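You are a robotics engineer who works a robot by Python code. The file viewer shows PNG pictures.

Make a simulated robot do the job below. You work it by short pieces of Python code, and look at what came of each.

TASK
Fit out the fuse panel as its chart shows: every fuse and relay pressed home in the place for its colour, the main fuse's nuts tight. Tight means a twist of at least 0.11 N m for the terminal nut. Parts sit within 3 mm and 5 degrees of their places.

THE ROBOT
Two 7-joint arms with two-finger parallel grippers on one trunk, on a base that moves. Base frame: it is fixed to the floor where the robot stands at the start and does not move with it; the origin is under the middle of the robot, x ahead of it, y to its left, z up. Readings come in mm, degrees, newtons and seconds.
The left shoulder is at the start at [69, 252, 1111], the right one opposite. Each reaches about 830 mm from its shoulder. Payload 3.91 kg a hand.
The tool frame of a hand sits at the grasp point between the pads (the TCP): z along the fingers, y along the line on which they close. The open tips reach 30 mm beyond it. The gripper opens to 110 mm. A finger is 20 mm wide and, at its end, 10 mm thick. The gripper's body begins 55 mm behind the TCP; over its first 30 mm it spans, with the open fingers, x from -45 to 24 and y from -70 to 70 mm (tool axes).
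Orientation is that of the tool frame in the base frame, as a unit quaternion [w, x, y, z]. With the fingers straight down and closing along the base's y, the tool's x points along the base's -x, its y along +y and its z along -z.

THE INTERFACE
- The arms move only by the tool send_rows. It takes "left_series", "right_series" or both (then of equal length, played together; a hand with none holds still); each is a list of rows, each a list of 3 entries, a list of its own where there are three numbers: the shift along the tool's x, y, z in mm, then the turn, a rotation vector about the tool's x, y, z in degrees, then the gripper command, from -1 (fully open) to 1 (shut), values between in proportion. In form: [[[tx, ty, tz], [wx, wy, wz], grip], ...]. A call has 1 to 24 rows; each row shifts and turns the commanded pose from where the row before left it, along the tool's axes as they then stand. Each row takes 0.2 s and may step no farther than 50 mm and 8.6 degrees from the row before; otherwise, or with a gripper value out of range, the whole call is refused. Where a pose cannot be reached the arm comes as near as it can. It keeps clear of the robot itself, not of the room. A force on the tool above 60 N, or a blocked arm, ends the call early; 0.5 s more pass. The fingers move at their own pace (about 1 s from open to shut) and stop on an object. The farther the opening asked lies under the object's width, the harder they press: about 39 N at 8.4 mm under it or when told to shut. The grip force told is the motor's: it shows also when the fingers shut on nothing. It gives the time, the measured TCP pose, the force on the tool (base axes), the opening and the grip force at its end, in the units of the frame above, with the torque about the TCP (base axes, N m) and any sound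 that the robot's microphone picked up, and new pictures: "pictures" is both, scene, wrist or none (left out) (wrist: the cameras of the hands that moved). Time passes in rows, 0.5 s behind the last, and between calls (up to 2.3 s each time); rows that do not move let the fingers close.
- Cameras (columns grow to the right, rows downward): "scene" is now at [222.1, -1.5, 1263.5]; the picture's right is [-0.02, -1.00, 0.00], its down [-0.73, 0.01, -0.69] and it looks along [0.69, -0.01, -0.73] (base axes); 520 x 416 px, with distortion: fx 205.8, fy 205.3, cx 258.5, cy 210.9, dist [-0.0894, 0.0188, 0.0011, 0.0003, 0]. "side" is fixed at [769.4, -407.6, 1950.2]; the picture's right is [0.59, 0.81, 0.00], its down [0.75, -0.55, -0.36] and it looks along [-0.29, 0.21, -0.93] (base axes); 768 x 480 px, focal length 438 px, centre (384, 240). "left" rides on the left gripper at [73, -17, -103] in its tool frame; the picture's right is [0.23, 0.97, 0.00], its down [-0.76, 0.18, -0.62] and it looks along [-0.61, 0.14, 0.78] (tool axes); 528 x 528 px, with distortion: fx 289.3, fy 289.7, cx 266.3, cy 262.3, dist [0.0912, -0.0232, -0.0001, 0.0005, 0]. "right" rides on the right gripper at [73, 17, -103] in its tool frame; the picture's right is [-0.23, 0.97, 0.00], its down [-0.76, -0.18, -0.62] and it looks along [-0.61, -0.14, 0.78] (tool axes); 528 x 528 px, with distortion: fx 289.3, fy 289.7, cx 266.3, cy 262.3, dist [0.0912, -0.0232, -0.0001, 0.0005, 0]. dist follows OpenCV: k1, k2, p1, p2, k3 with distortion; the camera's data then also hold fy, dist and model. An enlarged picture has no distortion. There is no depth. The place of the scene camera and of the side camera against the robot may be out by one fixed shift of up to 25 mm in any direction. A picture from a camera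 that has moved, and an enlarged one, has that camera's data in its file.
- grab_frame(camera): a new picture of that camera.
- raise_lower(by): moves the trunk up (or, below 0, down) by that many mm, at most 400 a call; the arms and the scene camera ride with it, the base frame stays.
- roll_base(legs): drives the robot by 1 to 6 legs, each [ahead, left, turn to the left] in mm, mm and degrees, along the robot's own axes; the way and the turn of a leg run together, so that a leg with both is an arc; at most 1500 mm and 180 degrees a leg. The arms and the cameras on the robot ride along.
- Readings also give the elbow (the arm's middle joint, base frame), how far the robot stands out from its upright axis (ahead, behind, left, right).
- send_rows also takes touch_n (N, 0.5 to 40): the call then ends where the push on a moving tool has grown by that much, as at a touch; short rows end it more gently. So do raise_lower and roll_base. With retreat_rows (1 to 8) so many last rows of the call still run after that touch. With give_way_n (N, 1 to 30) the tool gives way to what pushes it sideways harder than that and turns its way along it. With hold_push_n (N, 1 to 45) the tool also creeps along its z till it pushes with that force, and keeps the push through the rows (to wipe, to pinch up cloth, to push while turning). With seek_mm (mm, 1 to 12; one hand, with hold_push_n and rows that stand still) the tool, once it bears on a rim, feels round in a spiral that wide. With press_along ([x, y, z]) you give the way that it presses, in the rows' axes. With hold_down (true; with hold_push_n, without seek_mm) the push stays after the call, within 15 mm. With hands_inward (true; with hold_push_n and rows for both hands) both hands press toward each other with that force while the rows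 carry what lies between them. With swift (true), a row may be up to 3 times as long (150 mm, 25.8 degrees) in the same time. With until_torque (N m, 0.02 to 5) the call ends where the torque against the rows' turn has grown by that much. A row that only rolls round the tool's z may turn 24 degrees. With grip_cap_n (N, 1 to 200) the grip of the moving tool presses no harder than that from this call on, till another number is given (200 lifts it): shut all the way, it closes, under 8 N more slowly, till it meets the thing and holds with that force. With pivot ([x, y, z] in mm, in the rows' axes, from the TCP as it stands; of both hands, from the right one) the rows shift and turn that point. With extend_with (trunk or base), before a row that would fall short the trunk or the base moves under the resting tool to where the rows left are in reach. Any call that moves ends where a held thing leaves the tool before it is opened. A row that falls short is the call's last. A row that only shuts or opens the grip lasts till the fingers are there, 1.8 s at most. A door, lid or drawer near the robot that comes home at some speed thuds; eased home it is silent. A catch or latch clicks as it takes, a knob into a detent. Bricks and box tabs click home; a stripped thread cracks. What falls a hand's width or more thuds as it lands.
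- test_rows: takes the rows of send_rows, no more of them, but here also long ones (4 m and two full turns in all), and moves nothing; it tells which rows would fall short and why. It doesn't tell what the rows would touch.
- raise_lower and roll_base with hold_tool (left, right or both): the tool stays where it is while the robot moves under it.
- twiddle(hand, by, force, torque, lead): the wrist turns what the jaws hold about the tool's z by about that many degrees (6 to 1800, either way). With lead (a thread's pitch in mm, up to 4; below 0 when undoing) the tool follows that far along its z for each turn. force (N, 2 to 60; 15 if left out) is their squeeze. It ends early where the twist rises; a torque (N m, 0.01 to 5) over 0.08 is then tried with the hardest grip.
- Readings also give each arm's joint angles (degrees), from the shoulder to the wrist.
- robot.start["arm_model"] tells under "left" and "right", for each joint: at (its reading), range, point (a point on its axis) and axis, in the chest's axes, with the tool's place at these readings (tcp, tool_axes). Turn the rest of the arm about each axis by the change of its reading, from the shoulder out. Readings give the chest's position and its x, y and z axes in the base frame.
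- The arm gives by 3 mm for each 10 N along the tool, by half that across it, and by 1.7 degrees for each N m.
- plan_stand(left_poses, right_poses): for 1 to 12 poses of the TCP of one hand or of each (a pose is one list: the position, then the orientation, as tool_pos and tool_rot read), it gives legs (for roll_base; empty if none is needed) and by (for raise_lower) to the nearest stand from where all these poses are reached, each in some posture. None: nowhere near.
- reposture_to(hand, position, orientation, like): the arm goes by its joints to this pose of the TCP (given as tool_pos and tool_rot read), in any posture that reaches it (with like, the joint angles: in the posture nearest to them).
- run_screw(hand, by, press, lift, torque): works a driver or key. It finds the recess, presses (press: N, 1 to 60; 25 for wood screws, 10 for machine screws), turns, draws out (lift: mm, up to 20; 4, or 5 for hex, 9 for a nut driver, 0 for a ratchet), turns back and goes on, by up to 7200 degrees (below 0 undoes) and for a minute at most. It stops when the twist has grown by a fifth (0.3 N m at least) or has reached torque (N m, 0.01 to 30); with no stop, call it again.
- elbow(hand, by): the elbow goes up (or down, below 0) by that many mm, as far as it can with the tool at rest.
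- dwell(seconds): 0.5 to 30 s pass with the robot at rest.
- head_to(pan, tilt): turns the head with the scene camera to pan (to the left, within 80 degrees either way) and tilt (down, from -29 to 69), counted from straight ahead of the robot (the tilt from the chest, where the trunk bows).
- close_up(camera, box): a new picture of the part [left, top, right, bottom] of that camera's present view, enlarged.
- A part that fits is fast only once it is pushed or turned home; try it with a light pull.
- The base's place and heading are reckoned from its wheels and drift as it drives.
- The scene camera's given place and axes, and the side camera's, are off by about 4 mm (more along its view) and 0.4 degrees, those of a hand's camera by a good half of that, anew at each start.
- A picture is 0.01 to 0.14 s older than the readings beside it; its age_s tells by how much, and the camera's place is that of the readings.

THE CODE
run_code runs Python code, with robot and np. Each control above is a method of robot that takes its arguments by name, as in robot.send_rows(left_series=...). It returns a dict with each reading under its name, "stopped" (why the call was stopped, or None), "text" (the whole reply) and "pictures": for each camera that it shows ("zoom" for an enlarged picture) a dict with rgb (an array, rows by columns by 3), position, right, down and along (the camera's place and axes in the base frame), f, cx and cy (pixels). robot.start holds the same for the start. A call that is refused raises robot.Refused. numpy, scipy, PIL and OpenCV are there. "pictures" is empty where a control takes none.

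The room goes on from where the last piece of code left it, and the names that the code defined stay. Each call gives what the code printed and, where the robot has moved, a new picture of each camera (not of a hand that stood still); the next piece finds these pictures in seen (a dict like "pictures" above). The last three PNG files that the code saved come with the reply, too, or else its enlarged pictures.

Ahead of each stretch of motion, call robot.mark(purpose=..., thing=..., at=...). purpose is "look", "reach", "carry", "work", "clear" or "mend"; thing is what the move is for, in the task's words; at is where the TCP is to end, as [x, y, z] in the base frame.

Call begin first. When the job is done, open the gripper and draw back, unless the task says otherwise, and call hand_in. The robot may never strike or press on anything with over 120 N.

Request:
begin()

```text
The code runs in /workdir/runs/start0.
t: 0.0
left_tool_pos: [400.1, 163.8, 1199.1]
left_tool_rot: [0.0, 0.0, 1.0, 0.0]
left_contact_force: [0.6, 0.6, -1.0]
left_moment: [0.02, -0.02, 0.0]
left_grip_width: 110.1
left_grasp_force: 0.0
left_joint angles: [145.0, 36.1, -71.7, 104.1, -58.6, 115.1, -101.3]
left_elbow: [324.5, 426.1, 1242.0]
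right_tool_pos: [385.7, -195.8, 1174.4]
right_tool_rot: [0.0, 0.0, 1.0, 0.0]
right_contact_force: [-0.7, -0.1, 0.3]
right_moment: [0.02, 0.01, 0.02]
right_grip_width: 110.0
right_grasp_force: 0.1
right_joint angles: [143.1, 43.2, -71.8, 111.7, -58.4, 113.7, -101.8]
right_elbow: [303.2, -462.9, 1224.3]
trunk travel left (down, up): [-375.0, 139.0]
robot x, y, heading: [-0.8, -2.4, 0.2]
stands out: [445.0, 300.0, 498.0, 531.0]
chest position: [52.4, 1.5, 1120.4]
chest axes: [[0.8749, 0.0, -0.4843], [0.0, 1.0, 0.0], [0.4843, 0.0, 0.8749]]
head pan, tilt: [-0.9, 46.5]
at 0 s; pictures: scene, right, left, side
```

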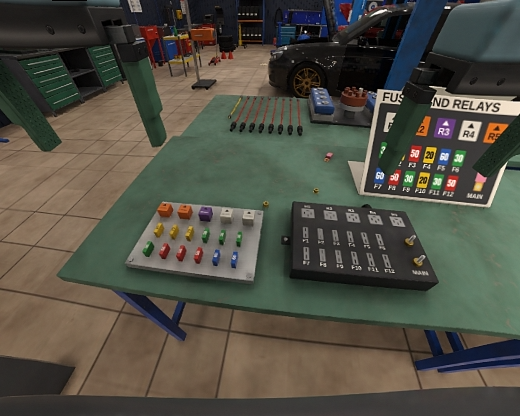

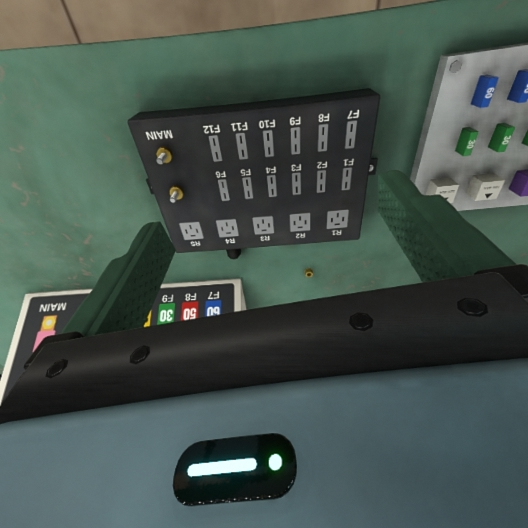

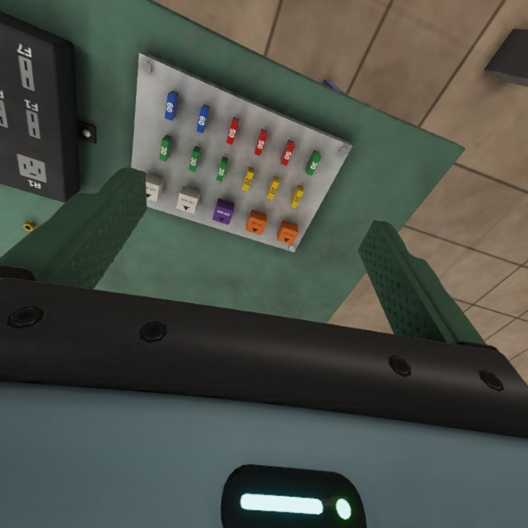

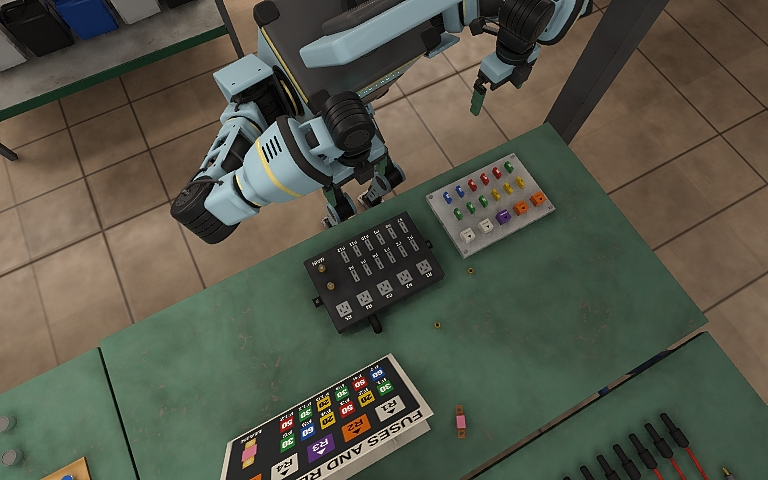

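```python
from PIL import Image
print(robot.start.keys())
for k,v in robot.start['pictures'].items():
    print(k,{a:b for a,b in v.items() if a!='rgb'})
print(robot.start['arm_model'])
r=robot.close_up(camera='scene',box=[360,80,520,210]); Image.fromarray(r['pictures']['zoom']['rgb']).save('a.png')
print({a:b for a,b in r['pictures']['zoom'].items() if a!='rgb'}, r['pictures']['zoom']['rgb'].shape)
r=robot.close_up(camera='side',box=[210,340,450,480]); Image.fromarray(r['pictures']['zoom']['rgb']).save('b.png')
r=robot.close_up(camera='scene',box=[115,185,280,295]); Image.fromarray(r['pictures']['zoom']['rgb']).save('c.png')
```

```text
dict_keys(['stopped', 'text', 't', 'left_tool_pos', 'left_tool_rot', 'left_contact_force', 'left_moment', 'left_grip_width', 'left_grasp_force', 'left_joint angles', 'left_elbow', 'right_tool_pos', 'right_tool_rot', 'right_contact_force', 'right_moment', 'right_grip_width', 'right_grasp_force', 'right_joint angles', 'right_elbow', 'trunk travel left (down, up)', 'robot x, y, heading', 'stands out', 'chest position', 'chest axes', 'head pan, tilt', 'pictures', 'arm_model'])
scene {'position': array([ 222.1,   -1.5, 1263.5]), 'right': array([-0.0152, -0.9999,  0.    ]), 'down': array([-0.7255,  0.011 , -0.6881]), 'along': array([ 0.688 , -0.0105, -0.7256]), 'f': 205.8, 'cx': 258.5, 'cy': 210.9, 'fy': 205.3, 'dist': array([-0.0894,  0.0188,  0.0011,  0.0003,  0.    ]), 'model': 'radial', 'age_s': 0.029}
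right {'position': array([ 312.4, -177.5, 1277.4]), 'right': array([2.271e-01, 9.739e-01, 4.000e-04]), 'down': array([ 0.7617, -0.1779,  0.623 ]), 'along': array([ 0.6068, -0.1411, -0.7822]), 'f': 289.3, 'cx': 266.3, 'cy': 262.3, 'fy': 289.7, 'dist': array([ 0.0912, -0.0232, -0.0001,  0.0005,  0.    ]), 'model': 'radial', 'age_s': 0.02}
left {'position': array([ 325.6,  145.7, 1302. ]), 'right': array([-2.276e-01,  9.737e-01,  5.000e-04]), 'down': array([0.7615, 0.1777, 0.6233]), 'along': array([ 0.6069,  0.1423, -0.7819]), 'f': 289.3, 'cx': 266.3, 'cy': 262.3, 'fy': 289.7, 'dist': array([ 0.0912, -0.0232, -0.0001,  0.0005,  0.    ]), 'model': 'radial', 'age_s': 0.041}
side {'position': array([ 769.4, -407.6, 1950.2]), 'right': array([0.5887, 0.8084, 0.    ]), 'down': array([ 0.7549, -0.5497, -0.3576]), 'along': array([-0.2891,  0.2105, -0.9339]), 'f': 438.3, 'cx': 384.0, 'cy': 240.0, 'age_s': 0.037}
{'left': {'at': [144.97, 36.11, -71.73, 104.12, -58.56, 115.12, -101.29], 'range': [[-66.0, 170.0], [-23.0, 147.0], [-147.0, 147.0], [2.0, 144.0], [-164.0, 164.0], [-115.0, 115.0], [-172.0, 172.0]], 'point': [[20.0, 182.0, 0.0], [20.0, 252.0, 0.0], [66.3, 310.8, 66.0], [176.3, 425.1, 239.3], [185.3, 349.4, 308.2], [174.7, 163.9, 403.8], [201.3, 163.9, 355.6]], 'axis': [[0.0, -1.0, 0.0], [-0.8188, 0.0, 0.574], [-0.4637, -0.5893, -0.6615], [0.8836, -0.2533, -0.3938], [0.0506, 0.8878, -0.4575], [0.858, 0.1958, 0.4748], [-0.4843, 0.0002, 0.8749]], 'slides': [False, False, False, False, False, False, False], 'tcp': [266.7, 163.9, 237.5], 'tool_axes': [[-0.8749, -0.0001, -0.4843], [0.0001, 1.0, -0.0002], [0.4843, -0.0002, -0.8749]]}, 'right': {'at': [143.09, 43.2, -71.82, 111.68, -58.37, 113.67, -101.79], 'range': [[-66.0, 170.0], [-23.0, 147.0], [-147.0, 147.0], [2.0, 144.0], [-164.0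, 164.0], [-115.0, 115.0], [-172.0, 172.0]], 'point': [[20.0, -182.0, 0.0], [20.0, -252.0, 0.0], [63.7, -320.3, 58.2], [169.9, -459.0, 215.2], [180.7, -382.3, 282.7], [174.3, -195.1, 375.1], [201.0, -195.1, 327.0]], 'axis': [[0.0, -1.0, 0.0], [0.7996, 0.0, -0.6006], [0.4378, -0.6846, 0.5828], [-0.8879, -0.2274, 0.3998], [-0.0305, 0.8964, 0.4421], [-0.8565, 0.2046, -0.4739], [0.4842, 0.0002, -0.875]], 'slides': [False, False, False, False, False, False, False], 'tcp': [266.3, -195.0, 208.8], 'tool_axes': [[-0.875, 0.0002, -0.4842], [0.0001, 1.0, 0.0002], [0.4842, 0.0002, -0.875]]}}
{'position': array([ 222.1,   -1.5, 1263.5]), 'right': array([-0.0152, -0.9999,  0.    ]), 'down': array([-0.7255,  0.011 , -0.6881]), 'along': array([ 0.688 , -0.0105, -0.7256]), 'f': 566.9, 'cx': -285.8, 'cy': 413.1, 'age_s': 0.029} (417, 520, 3)
at 0 s; pictures: a.png, b.png, c.png
```

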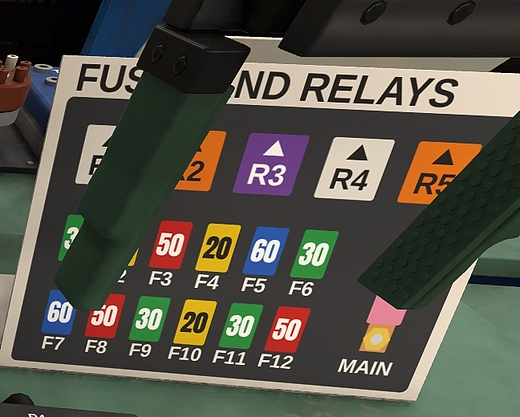

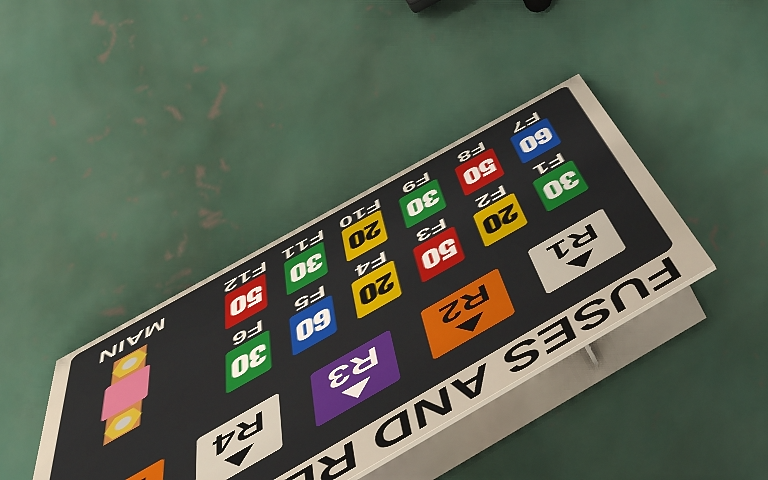

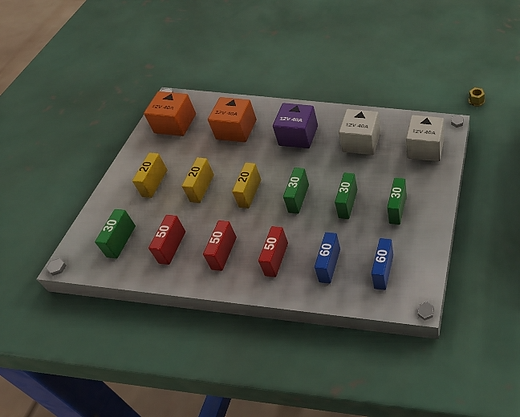

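```python
import pickle
Z={}
def zoom(cam,box,name):
    r=robot.close_up(camera=cam,box=box); p=r['pictures']['zoom']; Z[name]=p
    Image.fromarray(p['rgb']).save(name+'.png'); return p
zoom('side',[290,200,450,340],'sp')
zoom('side',[420,145,565,265],'st')
zoom('scene',[275,190,445,300],'cp')
```

```text
at 0 s; pictures: sp.png, st.png, cp.png
```

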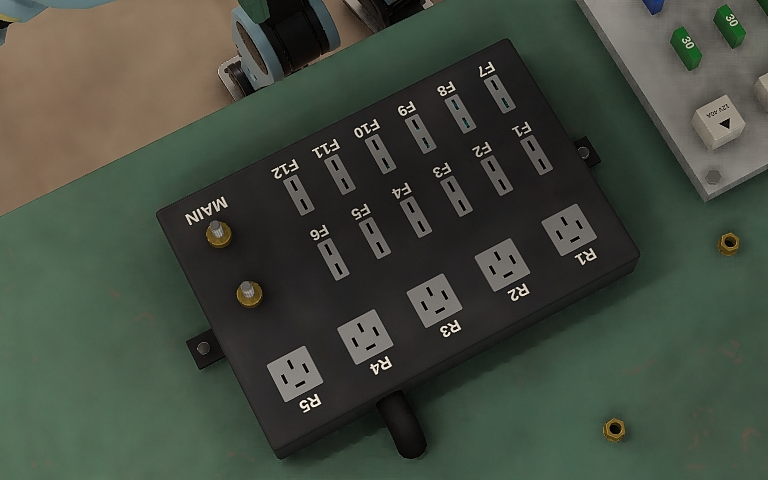

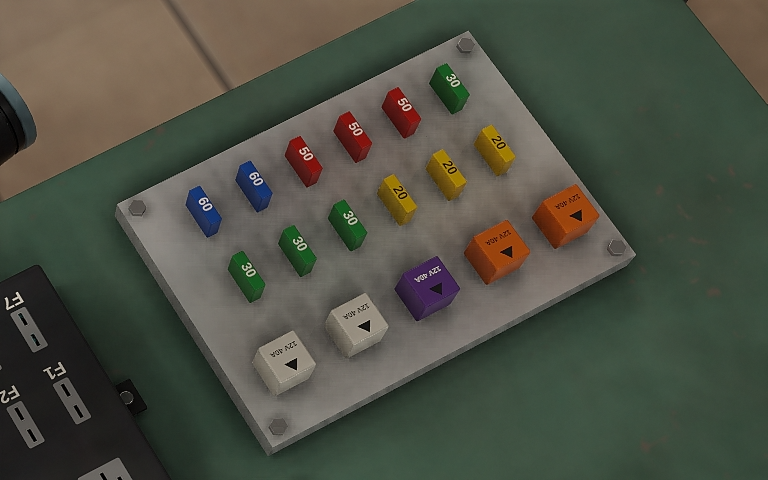

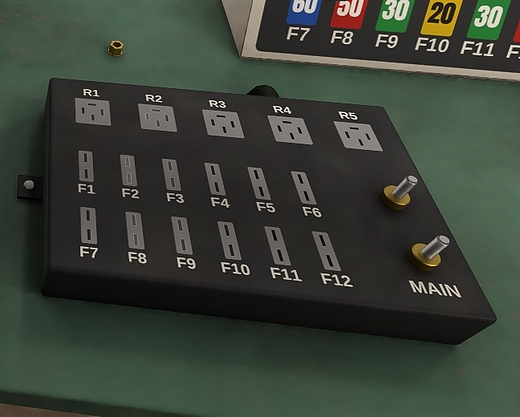

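```python
zoom('right',[120,50,400,290],'rp')
zoom('left',[120,40,360,280],'lt')
zoom('side',[420,385,500,455],'sm')
```

```text
at 0 s; pictures: rp.png, lt.png, sm.png
```

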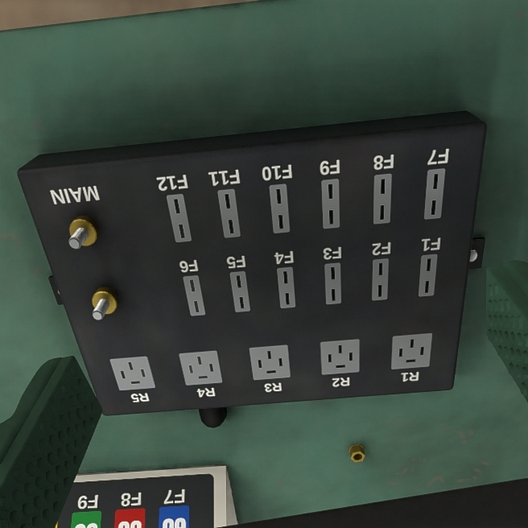

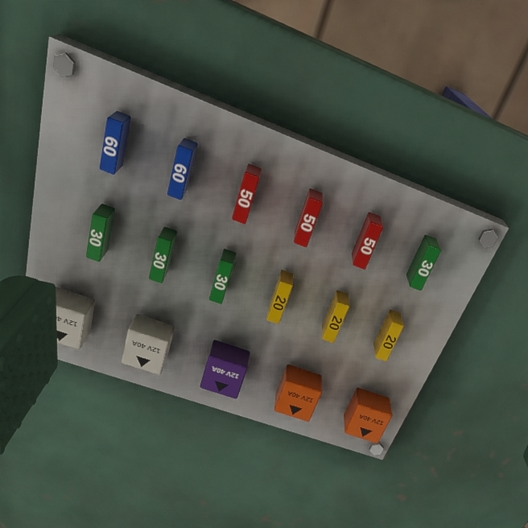

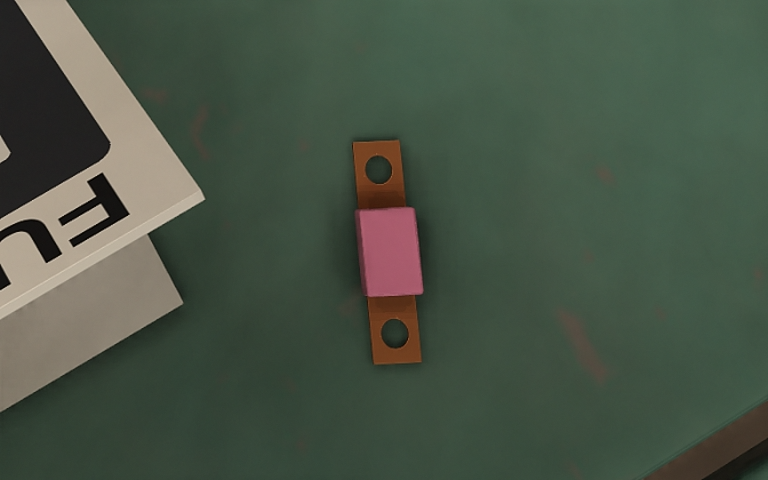

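```python
import cv2
np.set_printoptions(precision=2,suppress=True,linewidth=160)
def Rc(p): return np.array([p['right'],p['down'],p['along']],float)
def ray(p,u,v):
    if 'dist' in p:
        K=np.array([[p['f'],0,p['cx']],[0,p['fy'],p['cy']],[0,0,1]])
        x,y=cv2.undistortPoints(np.array([[[u,v]]],float),K,np.array(p['dist']))[0,0]
    else: x,y=(u-p['cx'])/p['f'],(v-p['cy'])/p.get('fy',p['f'])
    d=Rc(p).T@np.array([x,y,1.]); return np.array(p['position'],float),d/np.linalg.norm(d)
def proj(p,X):
    X=np.atleast_2d(np.array(X,float)); c=(X-p['position'])@Rc(p).T
    x,y=c[:,0]/c[:,2],c[:,1]/c[:,2]
    if 'dist' in p:
        k1,k2,p1,p2,k3=p['dist']; r2=x*x+y*y; s=1+k1*r2+k2*r2*r2+k3*r2**3
        x,y=x*s+2*p1*x*y+p2*(r2+2*x*x),y*s+p1*(r2+2*y*y)+2*p2*x*y
    return np.c_[x*p['f']+p['cx'],y*p.get('fy',p['f'])+p['cy']]
def tri(obs):
    A=np.zeros((3,3));b=np.zeros(3);rs=[ray(*o) for o in obs]
    for o,d in rs:
        M=np.eye(3)-np.outer(d,d);A+=M;b+=M@o
    X=np.linalg.solve(A,b)
    return X,np.array([np.linalg.norm(np.cross(X-o,d)) for o,d in rs])
def onz(p,u,v,z):
    o,d=ray(p,u,v); return o+d*(z-o[2])/d[2]
print('R1',tri([(Z['sp'],569,230),(Z['cp'],93,111),(Z['rp'],411,351)]))
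print('R5',tri([(Z['sp'],295,374),(Z['cp'],359,135),(Z['rp'],132,373)]))
print('F7',tri([(Z['sp'],499,93),(Z['cp'],88,225),(Z['rp'],435,193)]))
print('F12',tri([(Z['sp'],298,195),(Z['cp'],326,250),(Z['rp'],179,218)]))
print('nut1',tri([(Z['sp'],614,428),(Z['cp'],116,45),(Z['rp'],357,455)]))
for n in Z: print(n,Z[n]['f'],Z[n]['cx'],Z[n]['cy'])
S=robot.start['pictures']
print('tray bolt',tri([(Z['st'],137,207),(Z['lt'],64,64),(S['right'],456,66)]))
print('tray bolt',tri([(Z['st'],465,44),(Z['lt'],488,238)]))
print('tray bolt',tri([(Z['st'],617,246),(Z['lt'],376,451)]))
print('blue',tri([(Z['st'],205,204),(Z['lt'],111,147),(S['right'],483,94)]))
print('purple',tri([(Z['st'],436,289),(Z['lt'],221,386)]))
print('main',tri([(Z['sm'],391,251),(S['scene'],329,154.5)]))
```

```text
R1 (array([ 559.29, -127.4 ,  892.45]), array([3.42, 4.14, 5.84]))
R5 (array([ 530.35, -351.04,  888.7 ]), array([2.91, 5.21, 4.79]))
F7 (array([ 442.35, -103.21,  895.83]), array([4.46, 4.71, 6.51]))
F12 (array([ 420.8 , -272.21,  890.72]), array([4.38, 6.27, 6.09]))
nut1 (array([ 690.95, -183.71,  854.32]), array([3.15, 4.  , 4.74]))
sp 1502.9 432.0 137.1
st 1753.3 -50.0 380.0
cp 576.7 -46.5 105.0
rp 556.6 275.6 433.4
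lt 646.9 320.4 482.1
sm 3005.7 -137.1 -994.3
tray bolt (array([403.08,  17.03, 868.9 ]), array([4.48, 3.47, 4.35]))
tray bolt (array([439.88, 289.57, 858.17]), array([1., 1.]))
tray bolt (array([622.3 , 262.9 , 864.71]), array([0.07, 0.07]))
blue (array([435.42,  47.12, 883.76]), array([2.33, 2.28, 1.36]))
purple (array([577.26, 130.11, 886.41]), array([0.55, 0.55]))
main (array([ 898.74, -279.9 ,  855.59]), array([1.63, 1.63]))
at 0 s; pictures: none, as the robot has not moved
```

```python
from scipy.spatial.transform import Rotation as Rot
def tiles(cam,pts,zf=5.0,full=None,margin=4):
    "zoomed tiles that cover the 3D points"
    full=full or robot.grab_frame(camera=cam)['pictures'][cam]
    H,W=full['rgb'].shape[:2]
    uv=proj(full,pts); lo=np.maximum(uv.min(0)-margin,0); hi=np.minimum(uv.max(0)+margin,[W,H])
    bw,bh=W/zf,H/zf
    nx=max(1,int(np.ceil((hi[0]-lo[0]-bw)/(bw*.8)))+1); ny=max(1,int(np.ceil((hi[1]-lo[1]-bh)/(bh*.8)))+1)
    xs=np.linspace(lo[0],hi[0]-bw,nx) if nx>1 else [(lo[0]+hi[0]-bw)/2]
    ys=np.linspace(lo[1],hi[1]-bh,ny) if ny>1 else [(lo[1]+hi[1]-bh)/2]
    out=[]
    for x in xs:
        for y in ys:
            x=min(max(x,0),W-bw);y=min(max(y,0),H-bh)
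            out.append(robot.close_up(camera=cam,box=[int(x),int(y),int(x+bw),int(y+bh)])['pictures']['zoom'])
    return out
def ortho(ps,x0,x1,y0,y1,z,s=4):
    "top view: up = +x, left = +y"
    xs=x1-(np.arange(int((x1-x0)*s))+.5)/s; ys=y1-(np.arange(int((y1-y0)*s))+.5)/s
    X,Y=np.meshgrid(xs,ys,indexing='ij'); P=np.c_[X.ravel(),Y.ravel(),np.full(X.size,z)]
    acc=np.zeros(X.shape+(3,));w=np.zeros(X.shape)
    for p in ps:
        uv=proj(p,P).astype(np.float32); u=uv[:,0].reshape(X.shape);v=uv[:,1].reshape(X.shape)
        H,W=p['rgb'].shape[:2]
        ww=np.clip(np.minimum(np.minimum(u,W-1-u),np.minimum(v,H-1-v)),0,40)
        acc+=cv2.remap(p['rgb'],u-.5,v-.5,cv2.INTER_LINEAR)*ww[...,None];w+=ww
    return (acc/np.maximum(w,1e-6)[...,None]).astype(np.uint8)
def box3(x0,x1,y0,y1,z): return np.array([[x,y,z] for x in (x0,x1) for y in (y0,y1)],float)
T0={}
for cam in ['side','scene','right']:
    T0[cam,'panel']=tiles(cam,box3(385,600,-390,-70,892),full=S[cam]); print(cam,len(T0[cam,'panel']))
    Image.fromarray(ortho(T0[cam,'panel'],380,610,-400,-60,892,3)).save(f'o_{cam}.png')
q0=[0,0,1,0]
def qz(yaw):
    q=(Rot.from_euler('z',yaw,degrees=True)*Rot.from_quat([0,1,0,0])).as_quat(); return [q[3],q[0],q[1],q[2]]
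P=[[590,225,890],[455,245,890],[435,47,890],[530,-351,920],[420,-272,920],[442,-103,920],[430,-350,920]]
for nm,pp in [('fuses',P),('all',P+[[899,-280,870],[691,-184,865]]),('main',[[899,-280,870],[691,-184,865],[625,-45,865],[430,-350,920]])]:
    for h in ['left','right']:
        try: print(nm,h,robot.plan_stand(**{h+'_poses':[list(p)+qz(-7) for p in pp]})['text'])
        except Exception as e: print(nm,h,e)
```

```text
side 4
scene 4
right 9
fuses left legs: [[75.0, -300.0, 0.0]]
by: 0.0
fuses right legs: [[75.0, 225.0, 0.0]]
by: 0.0
all left legs: None
by: None
all right legs: None
by: None
main left legs: [[225.0, -300.0, 0.0], [0.0, 0.0, -30.0]]
by: 100.0
main right legs: [[225.0, 150.0, 0.0], [0.0, 0.0, 15.0]]
by: 0.0
at 0 s; pictures: scene, side, o_side.png, o_scene.png, o_right.png
```

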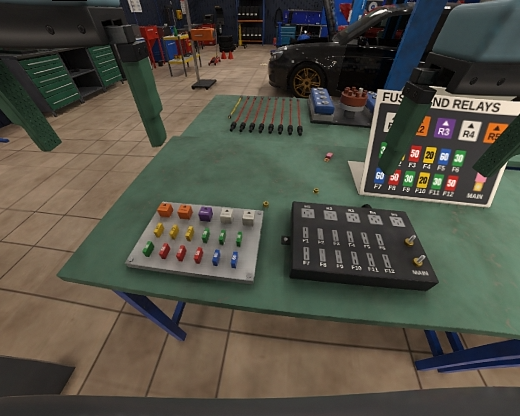

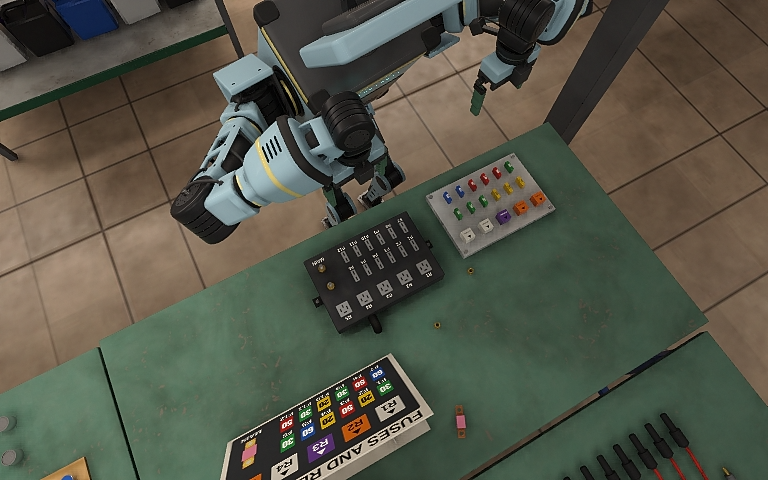

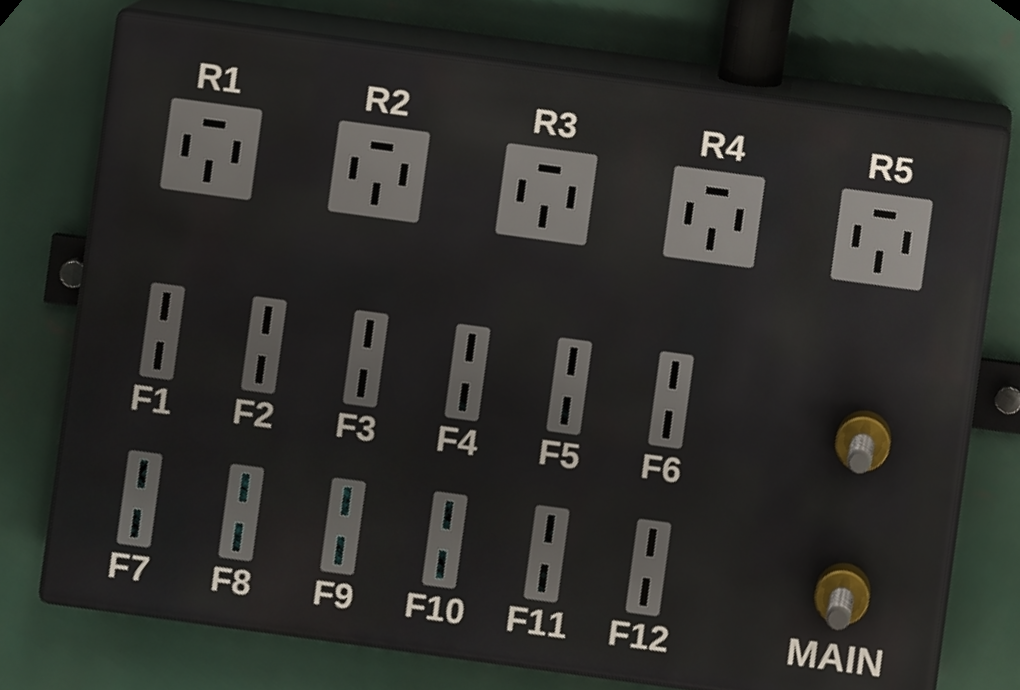

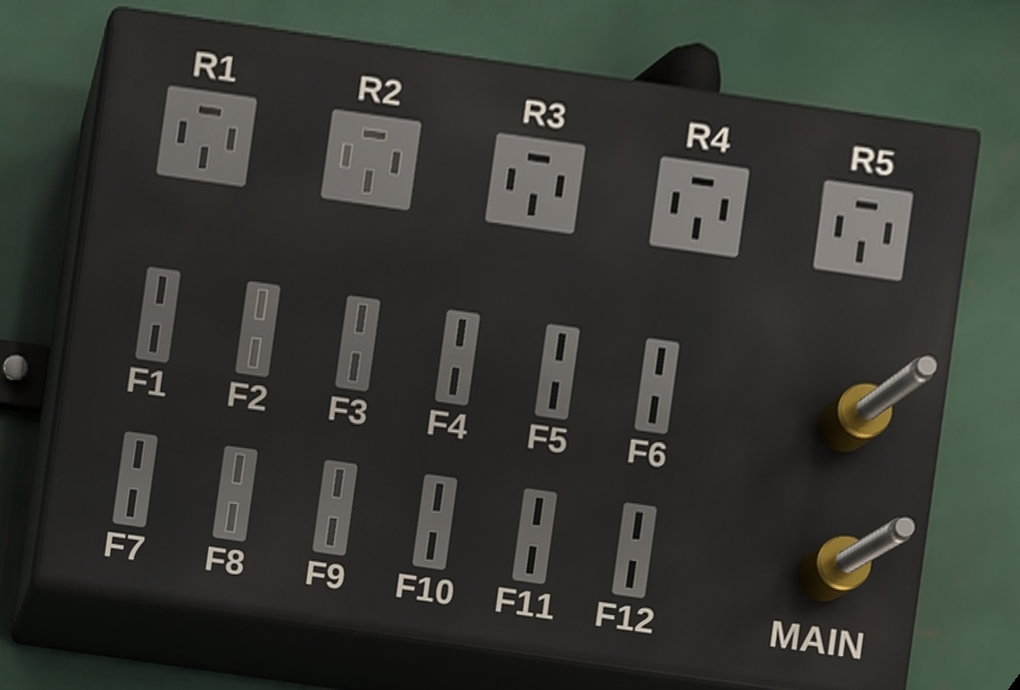

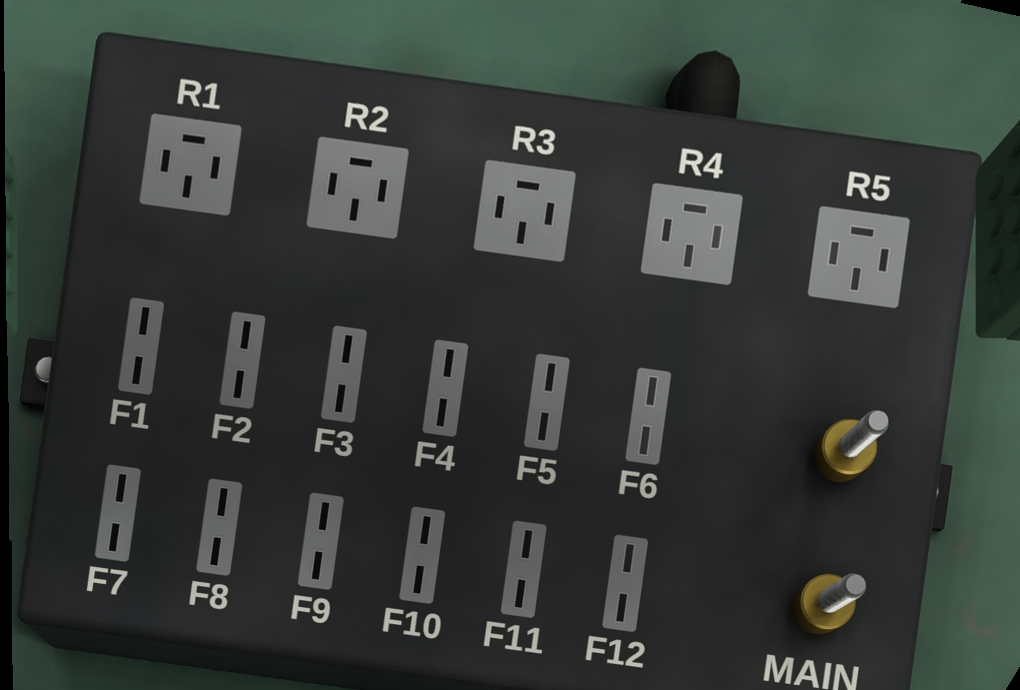

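```python
from scipy import ndimage as ndi
names=[f'R{i}' for i in range(1,6)]+[f'F{i}' for i in range(1,13)]
def sock_model(o=(557,-125),yaw=-7.6,pr=56.3,pf=34.3):
    c,s=np.cos(np.radians(yaw)),np.sin(np.radians(yaw)); R=np.array([[c,-s],[s,c]])
    L={}
    for i in range(5): L[f'R{i+1}']=(0,-pr*i)
    for i in range(6): L[f'F{i+1}']=(-62,7.8-pf*i); L[f'F{i+7}']=(-118,7.8-pf*i)
    return {k:np.array(o)+R@np.array(v) for k,v in L.items()}
def det_sockets(ps,z,guess,s=6,tol=12):
    G=np.array(list(guess.values()))[:,:2]; x0,y0=G.min(0)-35; x1,y1=G.max(0)+35
    im=ortho(ps,x0,x1,y0,y1,z,s); g=cv2.GaussianBlur(im.astype(np.float32).mean(2),(0,0),1.0)
    out={}
    for k,c in guess.items():
        r0,c0=int((x1-c[0])*s),int((y1-c[1])*s); h=int(30*s)
        sub=g[max(r0-h,0):r0+h,max(c0-h,0):c0+h]; ro,co=max(r0-h,0),max(c0-h,0)
        if (sub<1).mean()>0.5: continue
        bg=np.percentile(sub[sub>1],35); best=None
        m=sub>bg+20; m=ndi.binary_fill_holes(m); m=ndi.binary_opening(m,iterations=int(2.5*s))
        lab,n=ndi.label(m)
        for j in range(1,n+1):
            mm=lab==j; cy,cx=ndi.center_of_mass(mm)
            if np.hypot(cy+ro-r0,cx+co-c0)<tol*s: best=mm
        if best is None: continue
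        fg=np.median(sub[best]); m=ndi.binary_fill_holes(sub>(fg+bg)/2)&ndi.binary_dilation(best,iterations=int(3*s))
        m=ndi.binary_opening(m,iterations=4); lab,n=ndi.label(m)
        if n==0: continue
        m=lab==1+np.argmax(ndi.sum(m,lab,range(1,n+1)))
        A=m.sum()/s/s; cy,cx=ndi.center_of_mass(m)
        A0=915 if k[0]=='R' else 345
        if abs(A/A0-1)<.13: out[k]=(np.array([x1-(cy+ro+.5)/s,y1-(cx+co+.5)/s,z]),A)
    return out
T0['left','panel']=tiles('left',box3(400,590,-170,-70,892),full=S['left'])
D0={}
for cam in ['side','scene','right','left']:
    D0[cam]=det_sockets(T0[cam,'panel'],892,sock_model())
    print(cam); 
    for k,(p,A) in D0[cam].items(): print('  ',k,p,round(A))
for cam in ['side','scene','left']:
    T0[cam,'tray']=tiles(cam,np.r_[box3(390,640,0,300,865),box3(390,640,0,300,890)],full=S[cam]); 
    Image.fromarray(ortho(T0[cam,'tray'],380,650,-30,310,886,3)).save(f'o_{cam}.png')
```

```text
side
   R1 [ 560.36 -130.41  892.  ] 929
   R2 [ 552.81 -186.3   892.  ] 929
   R3 [ 545.26 -242.16  892.  ] 929
   R4 [ 537.7  -298.04  892.  ] 928
   R5 [ 530.15 -353.92  892.  ] 928
   F1 [ 499.59 -114.07  892.  ] 357
   F7 [ 443.64 -106.5   892.  ] 357
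   F2 [ 495.02 -147.99  892.  ] 357
   F8 [ 439.09 -140.44  892.  ] 357
   F3 [ 490.46 -181.92  892.  ] 356
   F9 [ 434.47 -174.35  892.  ] 356
   F4 [ 485.91 -215.85  892.  ] 356
   F10 [ 429.93 -208.27  892.  ] 356
   F5 [ 481.33 -249.78  892.  ] 356
   F11 [ 425.33 -242.2   892.  ] 357
   F6 [ 476.73 -283.69  892.  ] 356
   F12 [ 420.76 -276.13  892.  ] 356
scene
   R1 [ 564.64 -128.9   892.  ] 895
   R2 [ 556.76 -183.73  892.  ] 893
   R3 [ 548.9  -238.46  892.  ] 892
   R4 [ 541.03 -293.13  892.  ] 888
   R5 [ 533.18 -347.74  892.  ] 888
   F1 [ 505.09 -112.66  892.  ] 344
   F7 [ 450.13 -105.04  892.  ] 344
   F2 [ 500.33 -145.98  892.  ] 342
   F8 [ 445.4  -138.38  892.  ] 343
   F3 [ 495.59 -179.26  892.  ] 342
   F9 [ 440.68 -171.67  892.  ] 342
   F4 [ 490.9  -212.53  892.  ] 343
   F10 [ 435.95 -204.97  892.  ] 341
   F5 [ 486.14 -245.78  892.  ] 342
   F11 [ 431.22 -238.22  892.  ] 342
   F6 [ 481.38 -278.99  892.  ] 341
   F12 [ 426.49 -271.46  892.  ] 341
right
   R1 [ 555.17 -123.55  892.  ] 923
   R2 [ 547.45 -179.23  892.  ] 923
   R3 [ 539.75 -234.93  892.  ] 922
   R4 [ 532.03 -290.6   892.  ] 921
   R5 [ 524.31 -346.27  892.  ] 922
   F1 [ 494.66 -107.04  892.  ] 355
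   F7 [438.89 -99.29 892.  ] 355
   F2 [ 489.99 -140.85  892.  ] 354
   F8 [ 434.22 -133.11  892.  ] 355
   F3 [ 485.32 -174.66  892.  ] 354
   F9 [ 429.54 -166.9   892.  ] 355
   F4 [ 480.68 -208.49  892.  ] 354
   F10 [ 424.87 -200.74  892.  ] 354
   F5 [ 476.01 -242.3   892.  ] 354
   F11 [ 420.19 -234.56  892.  ] 355
   F6 [ 471.3  -276.11  892.  ] 353
   F12 [ 415.5 -268.4  892. ] 354
left
   R1 [ 556.38 -133.16  892.  ] 953
   F1 [ 494.86 -116.71  892.  ] 367
   F7 [ 438.22 -109.13  892.  ] 366
   F2 [ 491.44 -150.59  892.  ] 320
at 0 s; pictures: o_side.png, o_scene.png, o_left.png
```

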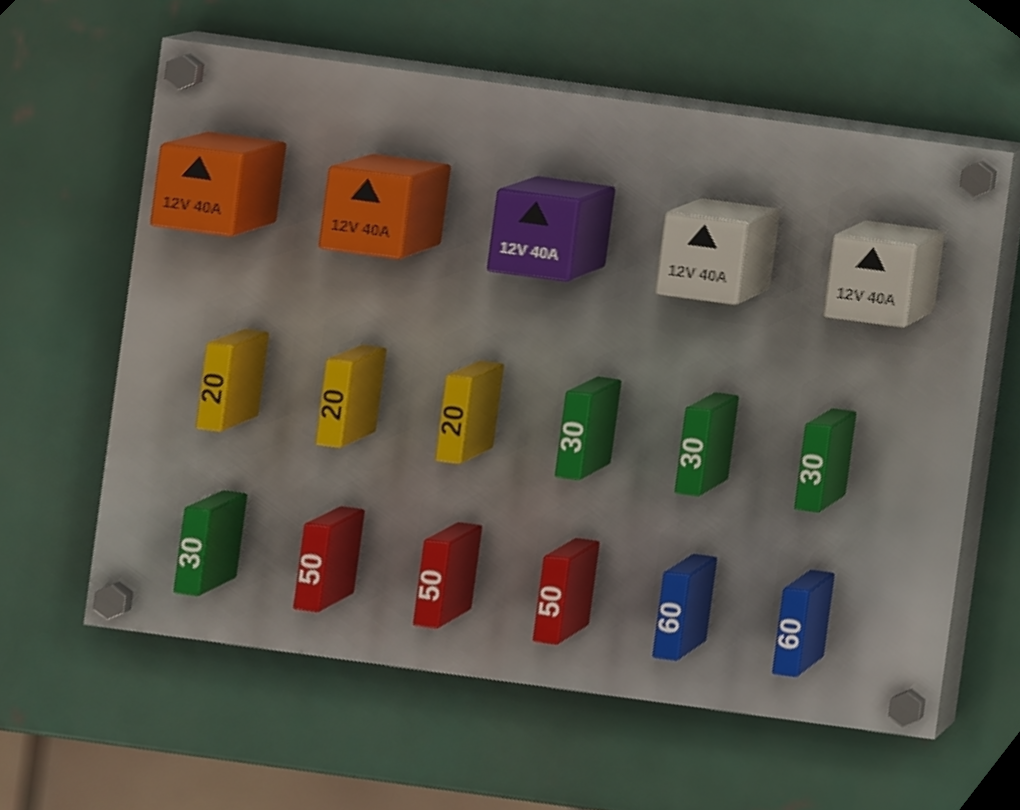

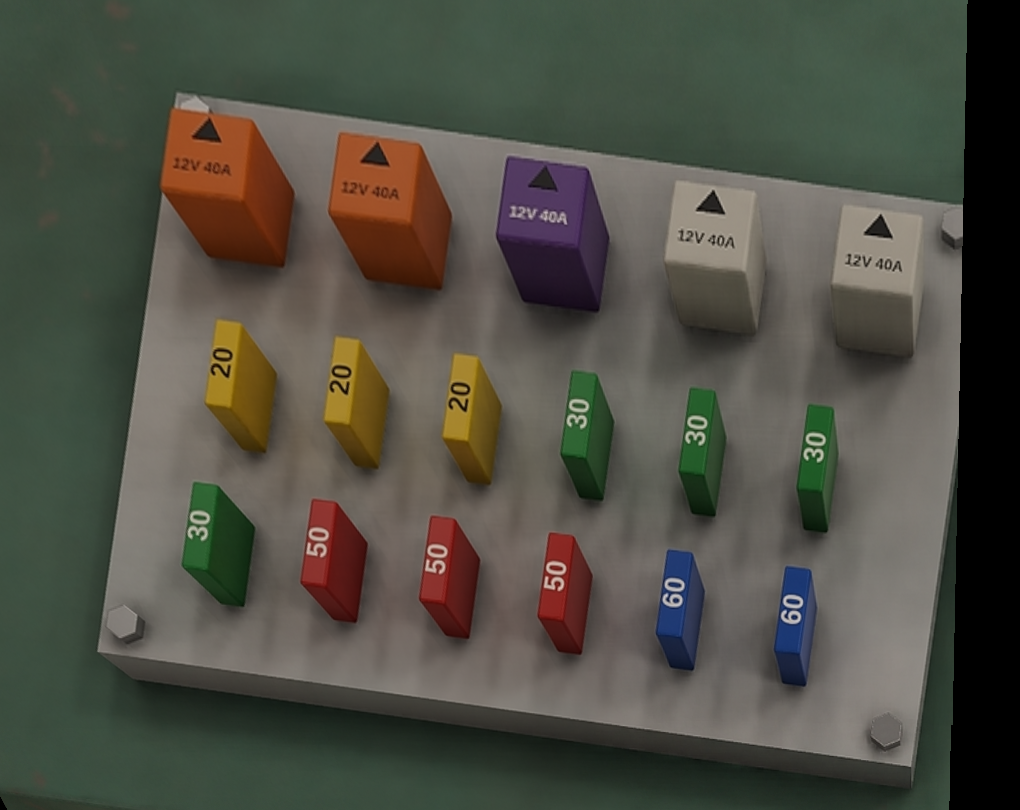

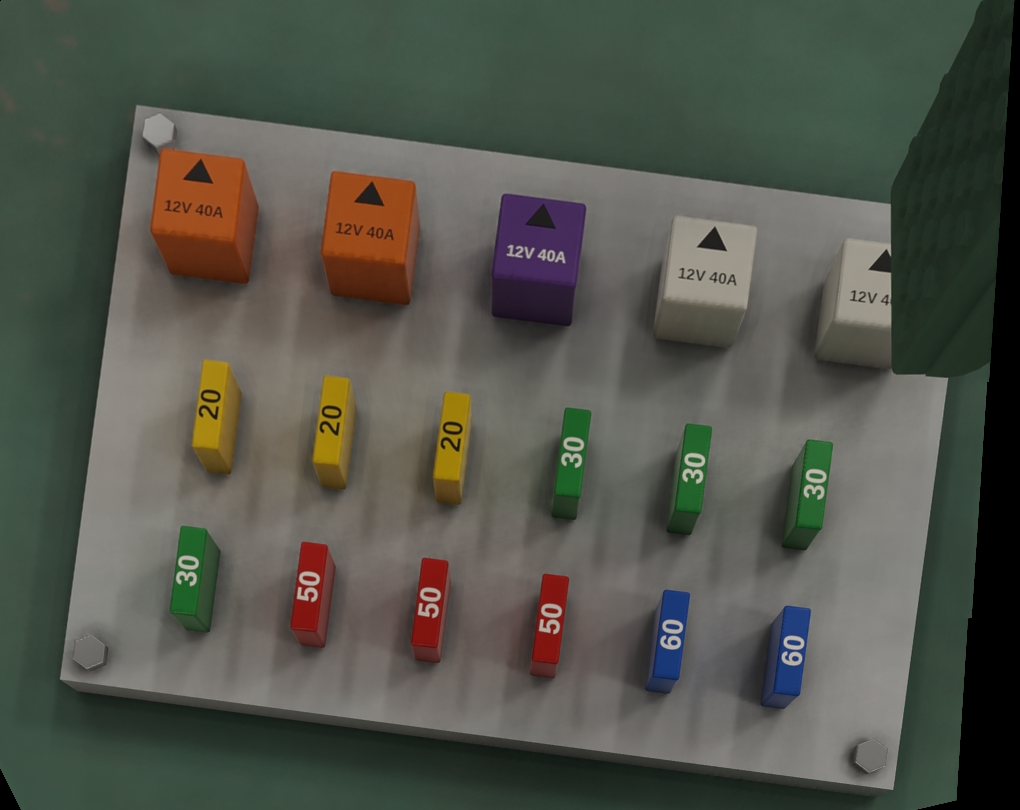

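```python
zoom('side',[160,0,480,260],'a')
zoom('side',[440,0,700,180],'b')
zoom('scene',[300,280,520,416],'c')
print('wheels',onz(S['side'],338,208,60),onz(S['side'],388,178,60))
print('foot',onz(S['scene'],75,368,0),onz(S['scene'],0,355,0),onz(S['scene'],65,392,0),onz(S['left'],485,68,0),onz(S['left'],511,30,0))
print('table edge',[onz(S['side'],*u,850) for u in [(548,123),(400,192),(300,243),(101,346),(707,320)]])
print('legs',[onz(S['scene'],*u,0) for u in [(183,337),(420,368),(435,360),(520,350),(447,390)]])
print('chart',tri([(S['side'],391,354),(S['scene'],360,196)]),tri([(S['side'],433,414),(S['scene'],378,90)]),tri([(S['side'],430,428),(S['scene'],348,161)]))
print('nut2',tri([(S['side'],471.5,271),(S['scene'],266,203)]))
```

```text
wheels [-75.97 -62.39  60.  ] [-66.25 225.03  60.  ]
foot [309.45 951.56   0.  ] [ 365.07 1400.91    0.  ] [215.25 944.85   0.  ] [287.29 945.75   0.  ] [180.01 955.35   0.  ]
table edge [array([414.66, 458.08, 850.  ]), array([338.68, -38.45, 850.  ]), array([ 303.21, -346.73,  850.  ]), array([ 244.69, -886.77,  850.  ]), array([1080.49,  369.68,  850.  ])]
legs [array([469.79, 409.99,   0.  ]), array([ 288.02, -837.05,    0.  ]), array([ 317.22, -937.8 ,    0.  ]), array([  344.78, -1442.52,     0.  ]), array([ 195.49, -925.39,    0.  ])]
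chart (array([ 679.23, -321.5 ,  844.1 ]), array([0.66, 0.66])) (array([ 829.7 , -342.17, 1105.51]), array([0.62, 0.62])) (array([ 867.92, -346.09,  847.53]), array([1.29, 1.29]))
nut2 (array([635.09, -28.95, 859.84]), array([0.11, 0.11]))
at 0 s; pictures: a.png, b.png, c.png
```

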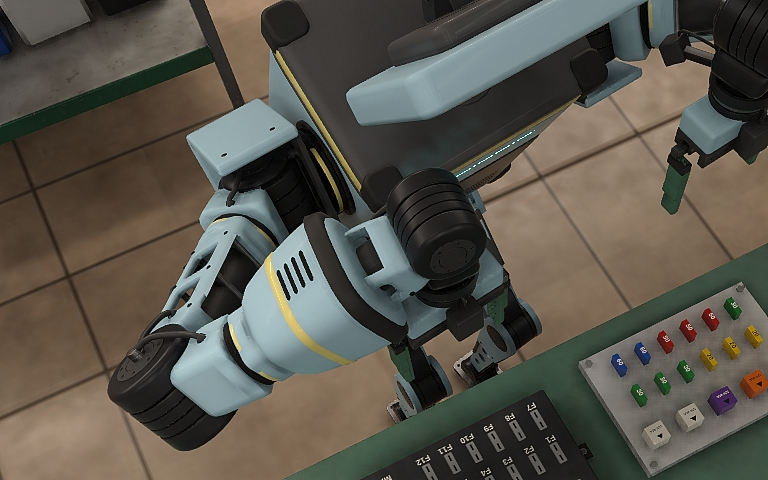

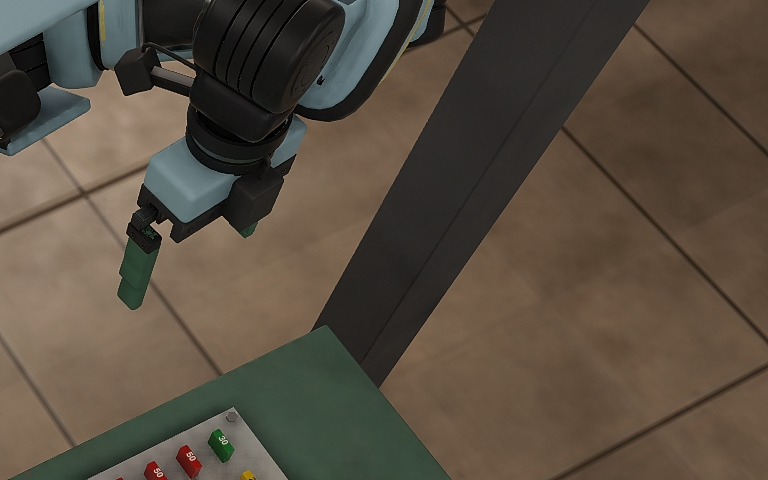

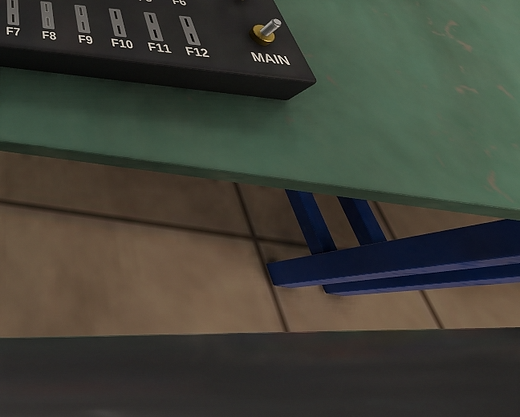

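```python
zoom('side',[375,345,503,425+0],'a')
zoom('side',[385,385,513,465],'b')
zoom('scene',[300,130,386,200],'c')
print('rear table',[onz(S['side'],*u,850) for u in [(225,35),(0,125)]])
AM=robot.start['arm_model']
def fk(h,q,chestp,chestR):
    m=AM[h]; R=np.eye(3); t=np.zeros(3); pts=[];axs=[]
    for i in range(7):
        p=np.array(m['point'][i]); a=np.array(m['axis'][i]); a=a/np.linalg.norm(a)
        pts.append(R@p+t); axs.append(R@a)
        Ri=Rot.from_rotvec(a*np.radians(q[i]-m['at'][i])).as_matrix()
        t=t+R@(p-Ri@p); R=R@Ri
    P=R@np.array(m['tcp'])+t; A=R@np.array(m['tool_axes']).T
    return chestp+chestR@P,chestR@A,np.array([chestp+chestR@p for p in pts]),np.array([chestR@a for a in axs])
CP0=np.array(robot.start['chest position']);CR0=np.array(robot.start['chest axes']).T
print(fk('left',robot.start['left_joint angles'],CP0,CR0)[:3])
def ik(h,pos,R,cp,cR,q0,n=150):
    q=np.array(q0,float); rg=np.array(AM[h]['range'])
    for it in range(n):
        P,A,pts,axs=fk(h,q,cp,cR)
        e=np.r_[pos-P,200*Rot.from_matrix(R@A.T).as_rotvec()]
        if np.linalg.norm(e)<.05: break
        J=np.r_[np.cross(axs,P-pts).T,200*axs.T]
        e=e*min(1,60/np.linalg.norm(e))
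        free=np.ones(7,bool)
        for _ in range(3):
            Jf=J*free; dq=np.degrees(Jf.T@np.linalg.solve(Jf@Jf.T+100*np.eye(6),e))
            bad=((q+dq<rg[:,0]+1)|(q+dq>rg[:,1]-1))&free
            if not bad.any(): break
            free&=~bad
        q=np.clip(q+dq,rg[:,0]+1,rg[:,1]-1)
    P,A,pts,axs=fk(h,q,cp,cR)
    return q,np.linalg.norm(pos-P),pts
def Rdown(yaw): return Rot.from_euler('z',yaw,degrees=True).as_matrix()@np.diag([-1.,1,-1])
def stand(x,y,th):
    Rz=Rot.from_euler('z',th,degrees=True).as_matrix(); return np.array([x,y,0])+Rz@CP0,Rz@CR0
for st in [(75,-300,0),(60,-270,-8),(50,-290,-8),(150,-250,-30)]:
    cp,cR=stand(*st); q=robot.start['left_joint angles']; print(st)
    for p in P+[[635,-29,865],[691,-184,865],[899,-280,870]]:
        q1,e,pts=ik('left',np.array(p,float),Rdown(-33 if p[0]>800 else -7.6),cp,cR,q); print('  ',p,q1.round(),round(e,1),pts[3].round())
```

```text
rear table [array([-458.66, -157.4 ,  850.  ]), array([-544.09, -870.59,  850.  ])]
(array([ 400.85,  165.28, 1199.37]), array([[-1., -0.,  0.],
       [-0.,  1., -0.],
       [-0., -0., -1.]]), array([[  69.9 ,  183.5 , 1110.71],
       [  69.9 ,  253.5 , 1110.71],
       [ 142.36,  312.29, 1146.08],
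       [ 322.49,  426.55, 1244.54],
       [ 363.68,  350.88, 1300.53],
       [ 400.63,  165.42, 1389.43],
       [ 400.63,  165.38, 1334.37]]))
(75, -300, 0)
   [590, 225, 890] [ 132.   71. -112.   89.  -90.   79. -165.] 12.7 [ 280.  259. 1130.]
   [455, 245, 890] [  51.   91.  -28.  112.  -97.   85. -163.] 33.7 [ 173.  286. 1111.]
   [435, 47, 890] [ 109.   80.  -86.  134.  -95.   87. -134.] 0.0 [ 229.  277. 1098.]
   [530, -351, 920] [ 120.    5.  -92.   91.  -89.   88. -102.] 0.0 [ 479.  -47. 1119.]
   [420, -272, 920] [121.  19. -92. 124. -89.  87. -83.] 0.0 [ 469.   32. 1123.]
   [442, -103, 920] [ 116.   52.  -87.  135.  -91.   92. -105.] 0.0 [ 373.  198. 1100.]
   [430, -350, 920] [123.   5. -93. 110. -87.  86. -83.] 0.0 [ 478.  -46. 1131.]
   [635, -29, 865] [ 111.   45.  -87.   90.  -96.   87. -142.] 0.0 [ 398.  168. 1075.]
   [691, -184, 865] [ 113.   18.  -90.   67.  -95.   86. -138.] 0.0 [ 469.   29. 1076.]
   [899, -280, 870] [ 125.    2. -127.   31.  -72.   55. -160.] 144.4 [ 478.  -62. 1128.]
(60, -270, -8)
   [590, 225, 890] [ 131.   81. -109.   92.  -90.   83. -167.] 4.7 [ 287.  282. 1117.]
   [455, 245, 890] [ 113.  105.  -91.  114.  -91.   83. -171.] 0.0 [ 154.  305. 1116.]
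   [435, 47, 890] [ 109.   88.  -87.  139.  -95.   86. -129.] 0.0 [ 251.  294. 1105.]
   [530, -351, 920] [120.  11. -92.  92. -89.  89. -98.] 0.0 [ 498.  -44. 1117.]
   [420, -272, 920] [121.  23. -92. 124. -89.  87. -78.] 0.0 [ 494.   27. 1123.]
   [442, -103, 920] [116.  57. -87. 138. -91.  92. -99.] 0.0 [ 405.  203. 1102.]
   [430, -350, 920] [123.  10. -93. 110. -88.  86. -79.] 0.0 [ 497.  -49. 1129.]
   [635, -29, 865] [ 110.   54.  -87.   96.  -96.   86. -137.] 0.0 [ 417.  188. 1078.]
   [691, -184, 865] [ 113.   26.  -89.   73.  -95.   86. -133.] 0.0 [ 488.   48. 1076.]
   [899, -280, 870] [ 116.    9.  -87.   27. -109.   68. -160.] 135.1 [ 497.  -55. 1093.]
(50, -290, -8)
   [590, 225, 890] [ 133.   80. -112.   88.  -90.   82. -169.] 8.0 [ 282.  260. 1120.]
   [455, 245, 890] [  89.  104.  -72.  112.  -90.   78. -168.] 7.3 [ 158.  284. 1147.]
   [435, 47, 890] [ 109.   90.  -87.  136.  -95.   85. -134.] 0.0 [ 231.  277. 1107.]
   [530, -351, 920] [ 120.   14.  -91.   94.  -89.   89. -100.] 0.0 [ 489.  -45. 1115.]
   [420, -272, 920] [121.  27. -92. 126. -89.  88. -81.] 0.0 [ 479.   31. 1119.]
   [442, -103, 920] [ 115.   61.  -86.  137.  -91.   92. -104.] 0.0 [ 379.  199. 1101.]
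   [430, -350, 920] [122.  13. -93. 112. -88.  87. -81.] 0.0 [ 488.  -47. 1126.]
   [635, -29, 865] [ 110.   55.  -87.   93.  -95.   86. -141.] 0.0 [ 403.  173. 1078.]
   [691, -184, 865] [ 112.   28.  -89.   71.  -95.   87. -136.] 0.0 [ 476.   36. 1076.]
   [899, -280, 870] [ 124.    8. -127.   27.  -70.   59. -161.] 139.3 [ 488.  -75. 1119.]
(150, -250, -30)
   [590, 225, 890] [  73.  126.  -78.  120.  -80.   55. -165.] 62.9 [ 379.  240. 1240.]
   [455, 245, 890] [   2.  141.  -97.  128. -114.  -34. -135.] 0.0 [ 545.   82. 1326.]
   [435, 47, 890] [  76.  139.  -90.  141.  -71.   52. -168.] 61.8 [ 311.  228. 1268.]
   [530, -351, 920] [122.  33. -93. 126. -89.  87. -65.] 0.0 [ 671.  -77. 1124.]
   [420, -272, 920] [ 97.  22. -72. 137. -87. 114. -44.] 36.6 [ 646. -127. 1000.]
   [442, -103, 920] [ 69.  69. -39. 142. -76. 108. -87.] 82.8 [ 580.  146. 1021.]
   [430, -350, 920] [126.  21. -96. 135. -88.  83. -44.] 0.0 [ 659. -147. 1147.]
   [635, -29, 865] [ 109.   99.  -93.  134.  -98.   80. -122.] 0.0 [ 485.  234. 1113.]
   [691, -184, 865] [ 110.   67.  -90.  119.  -97.   85. -106.] 0.0 [ 618.  114. 1088.]
   [899, -280, 870] [ 112.   33.  -86.   51.  -95.   87. -166.] 0.0 [ 670.  -74. 1079.]
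at 0 s; pictures: a.png, b.png, c.png
```

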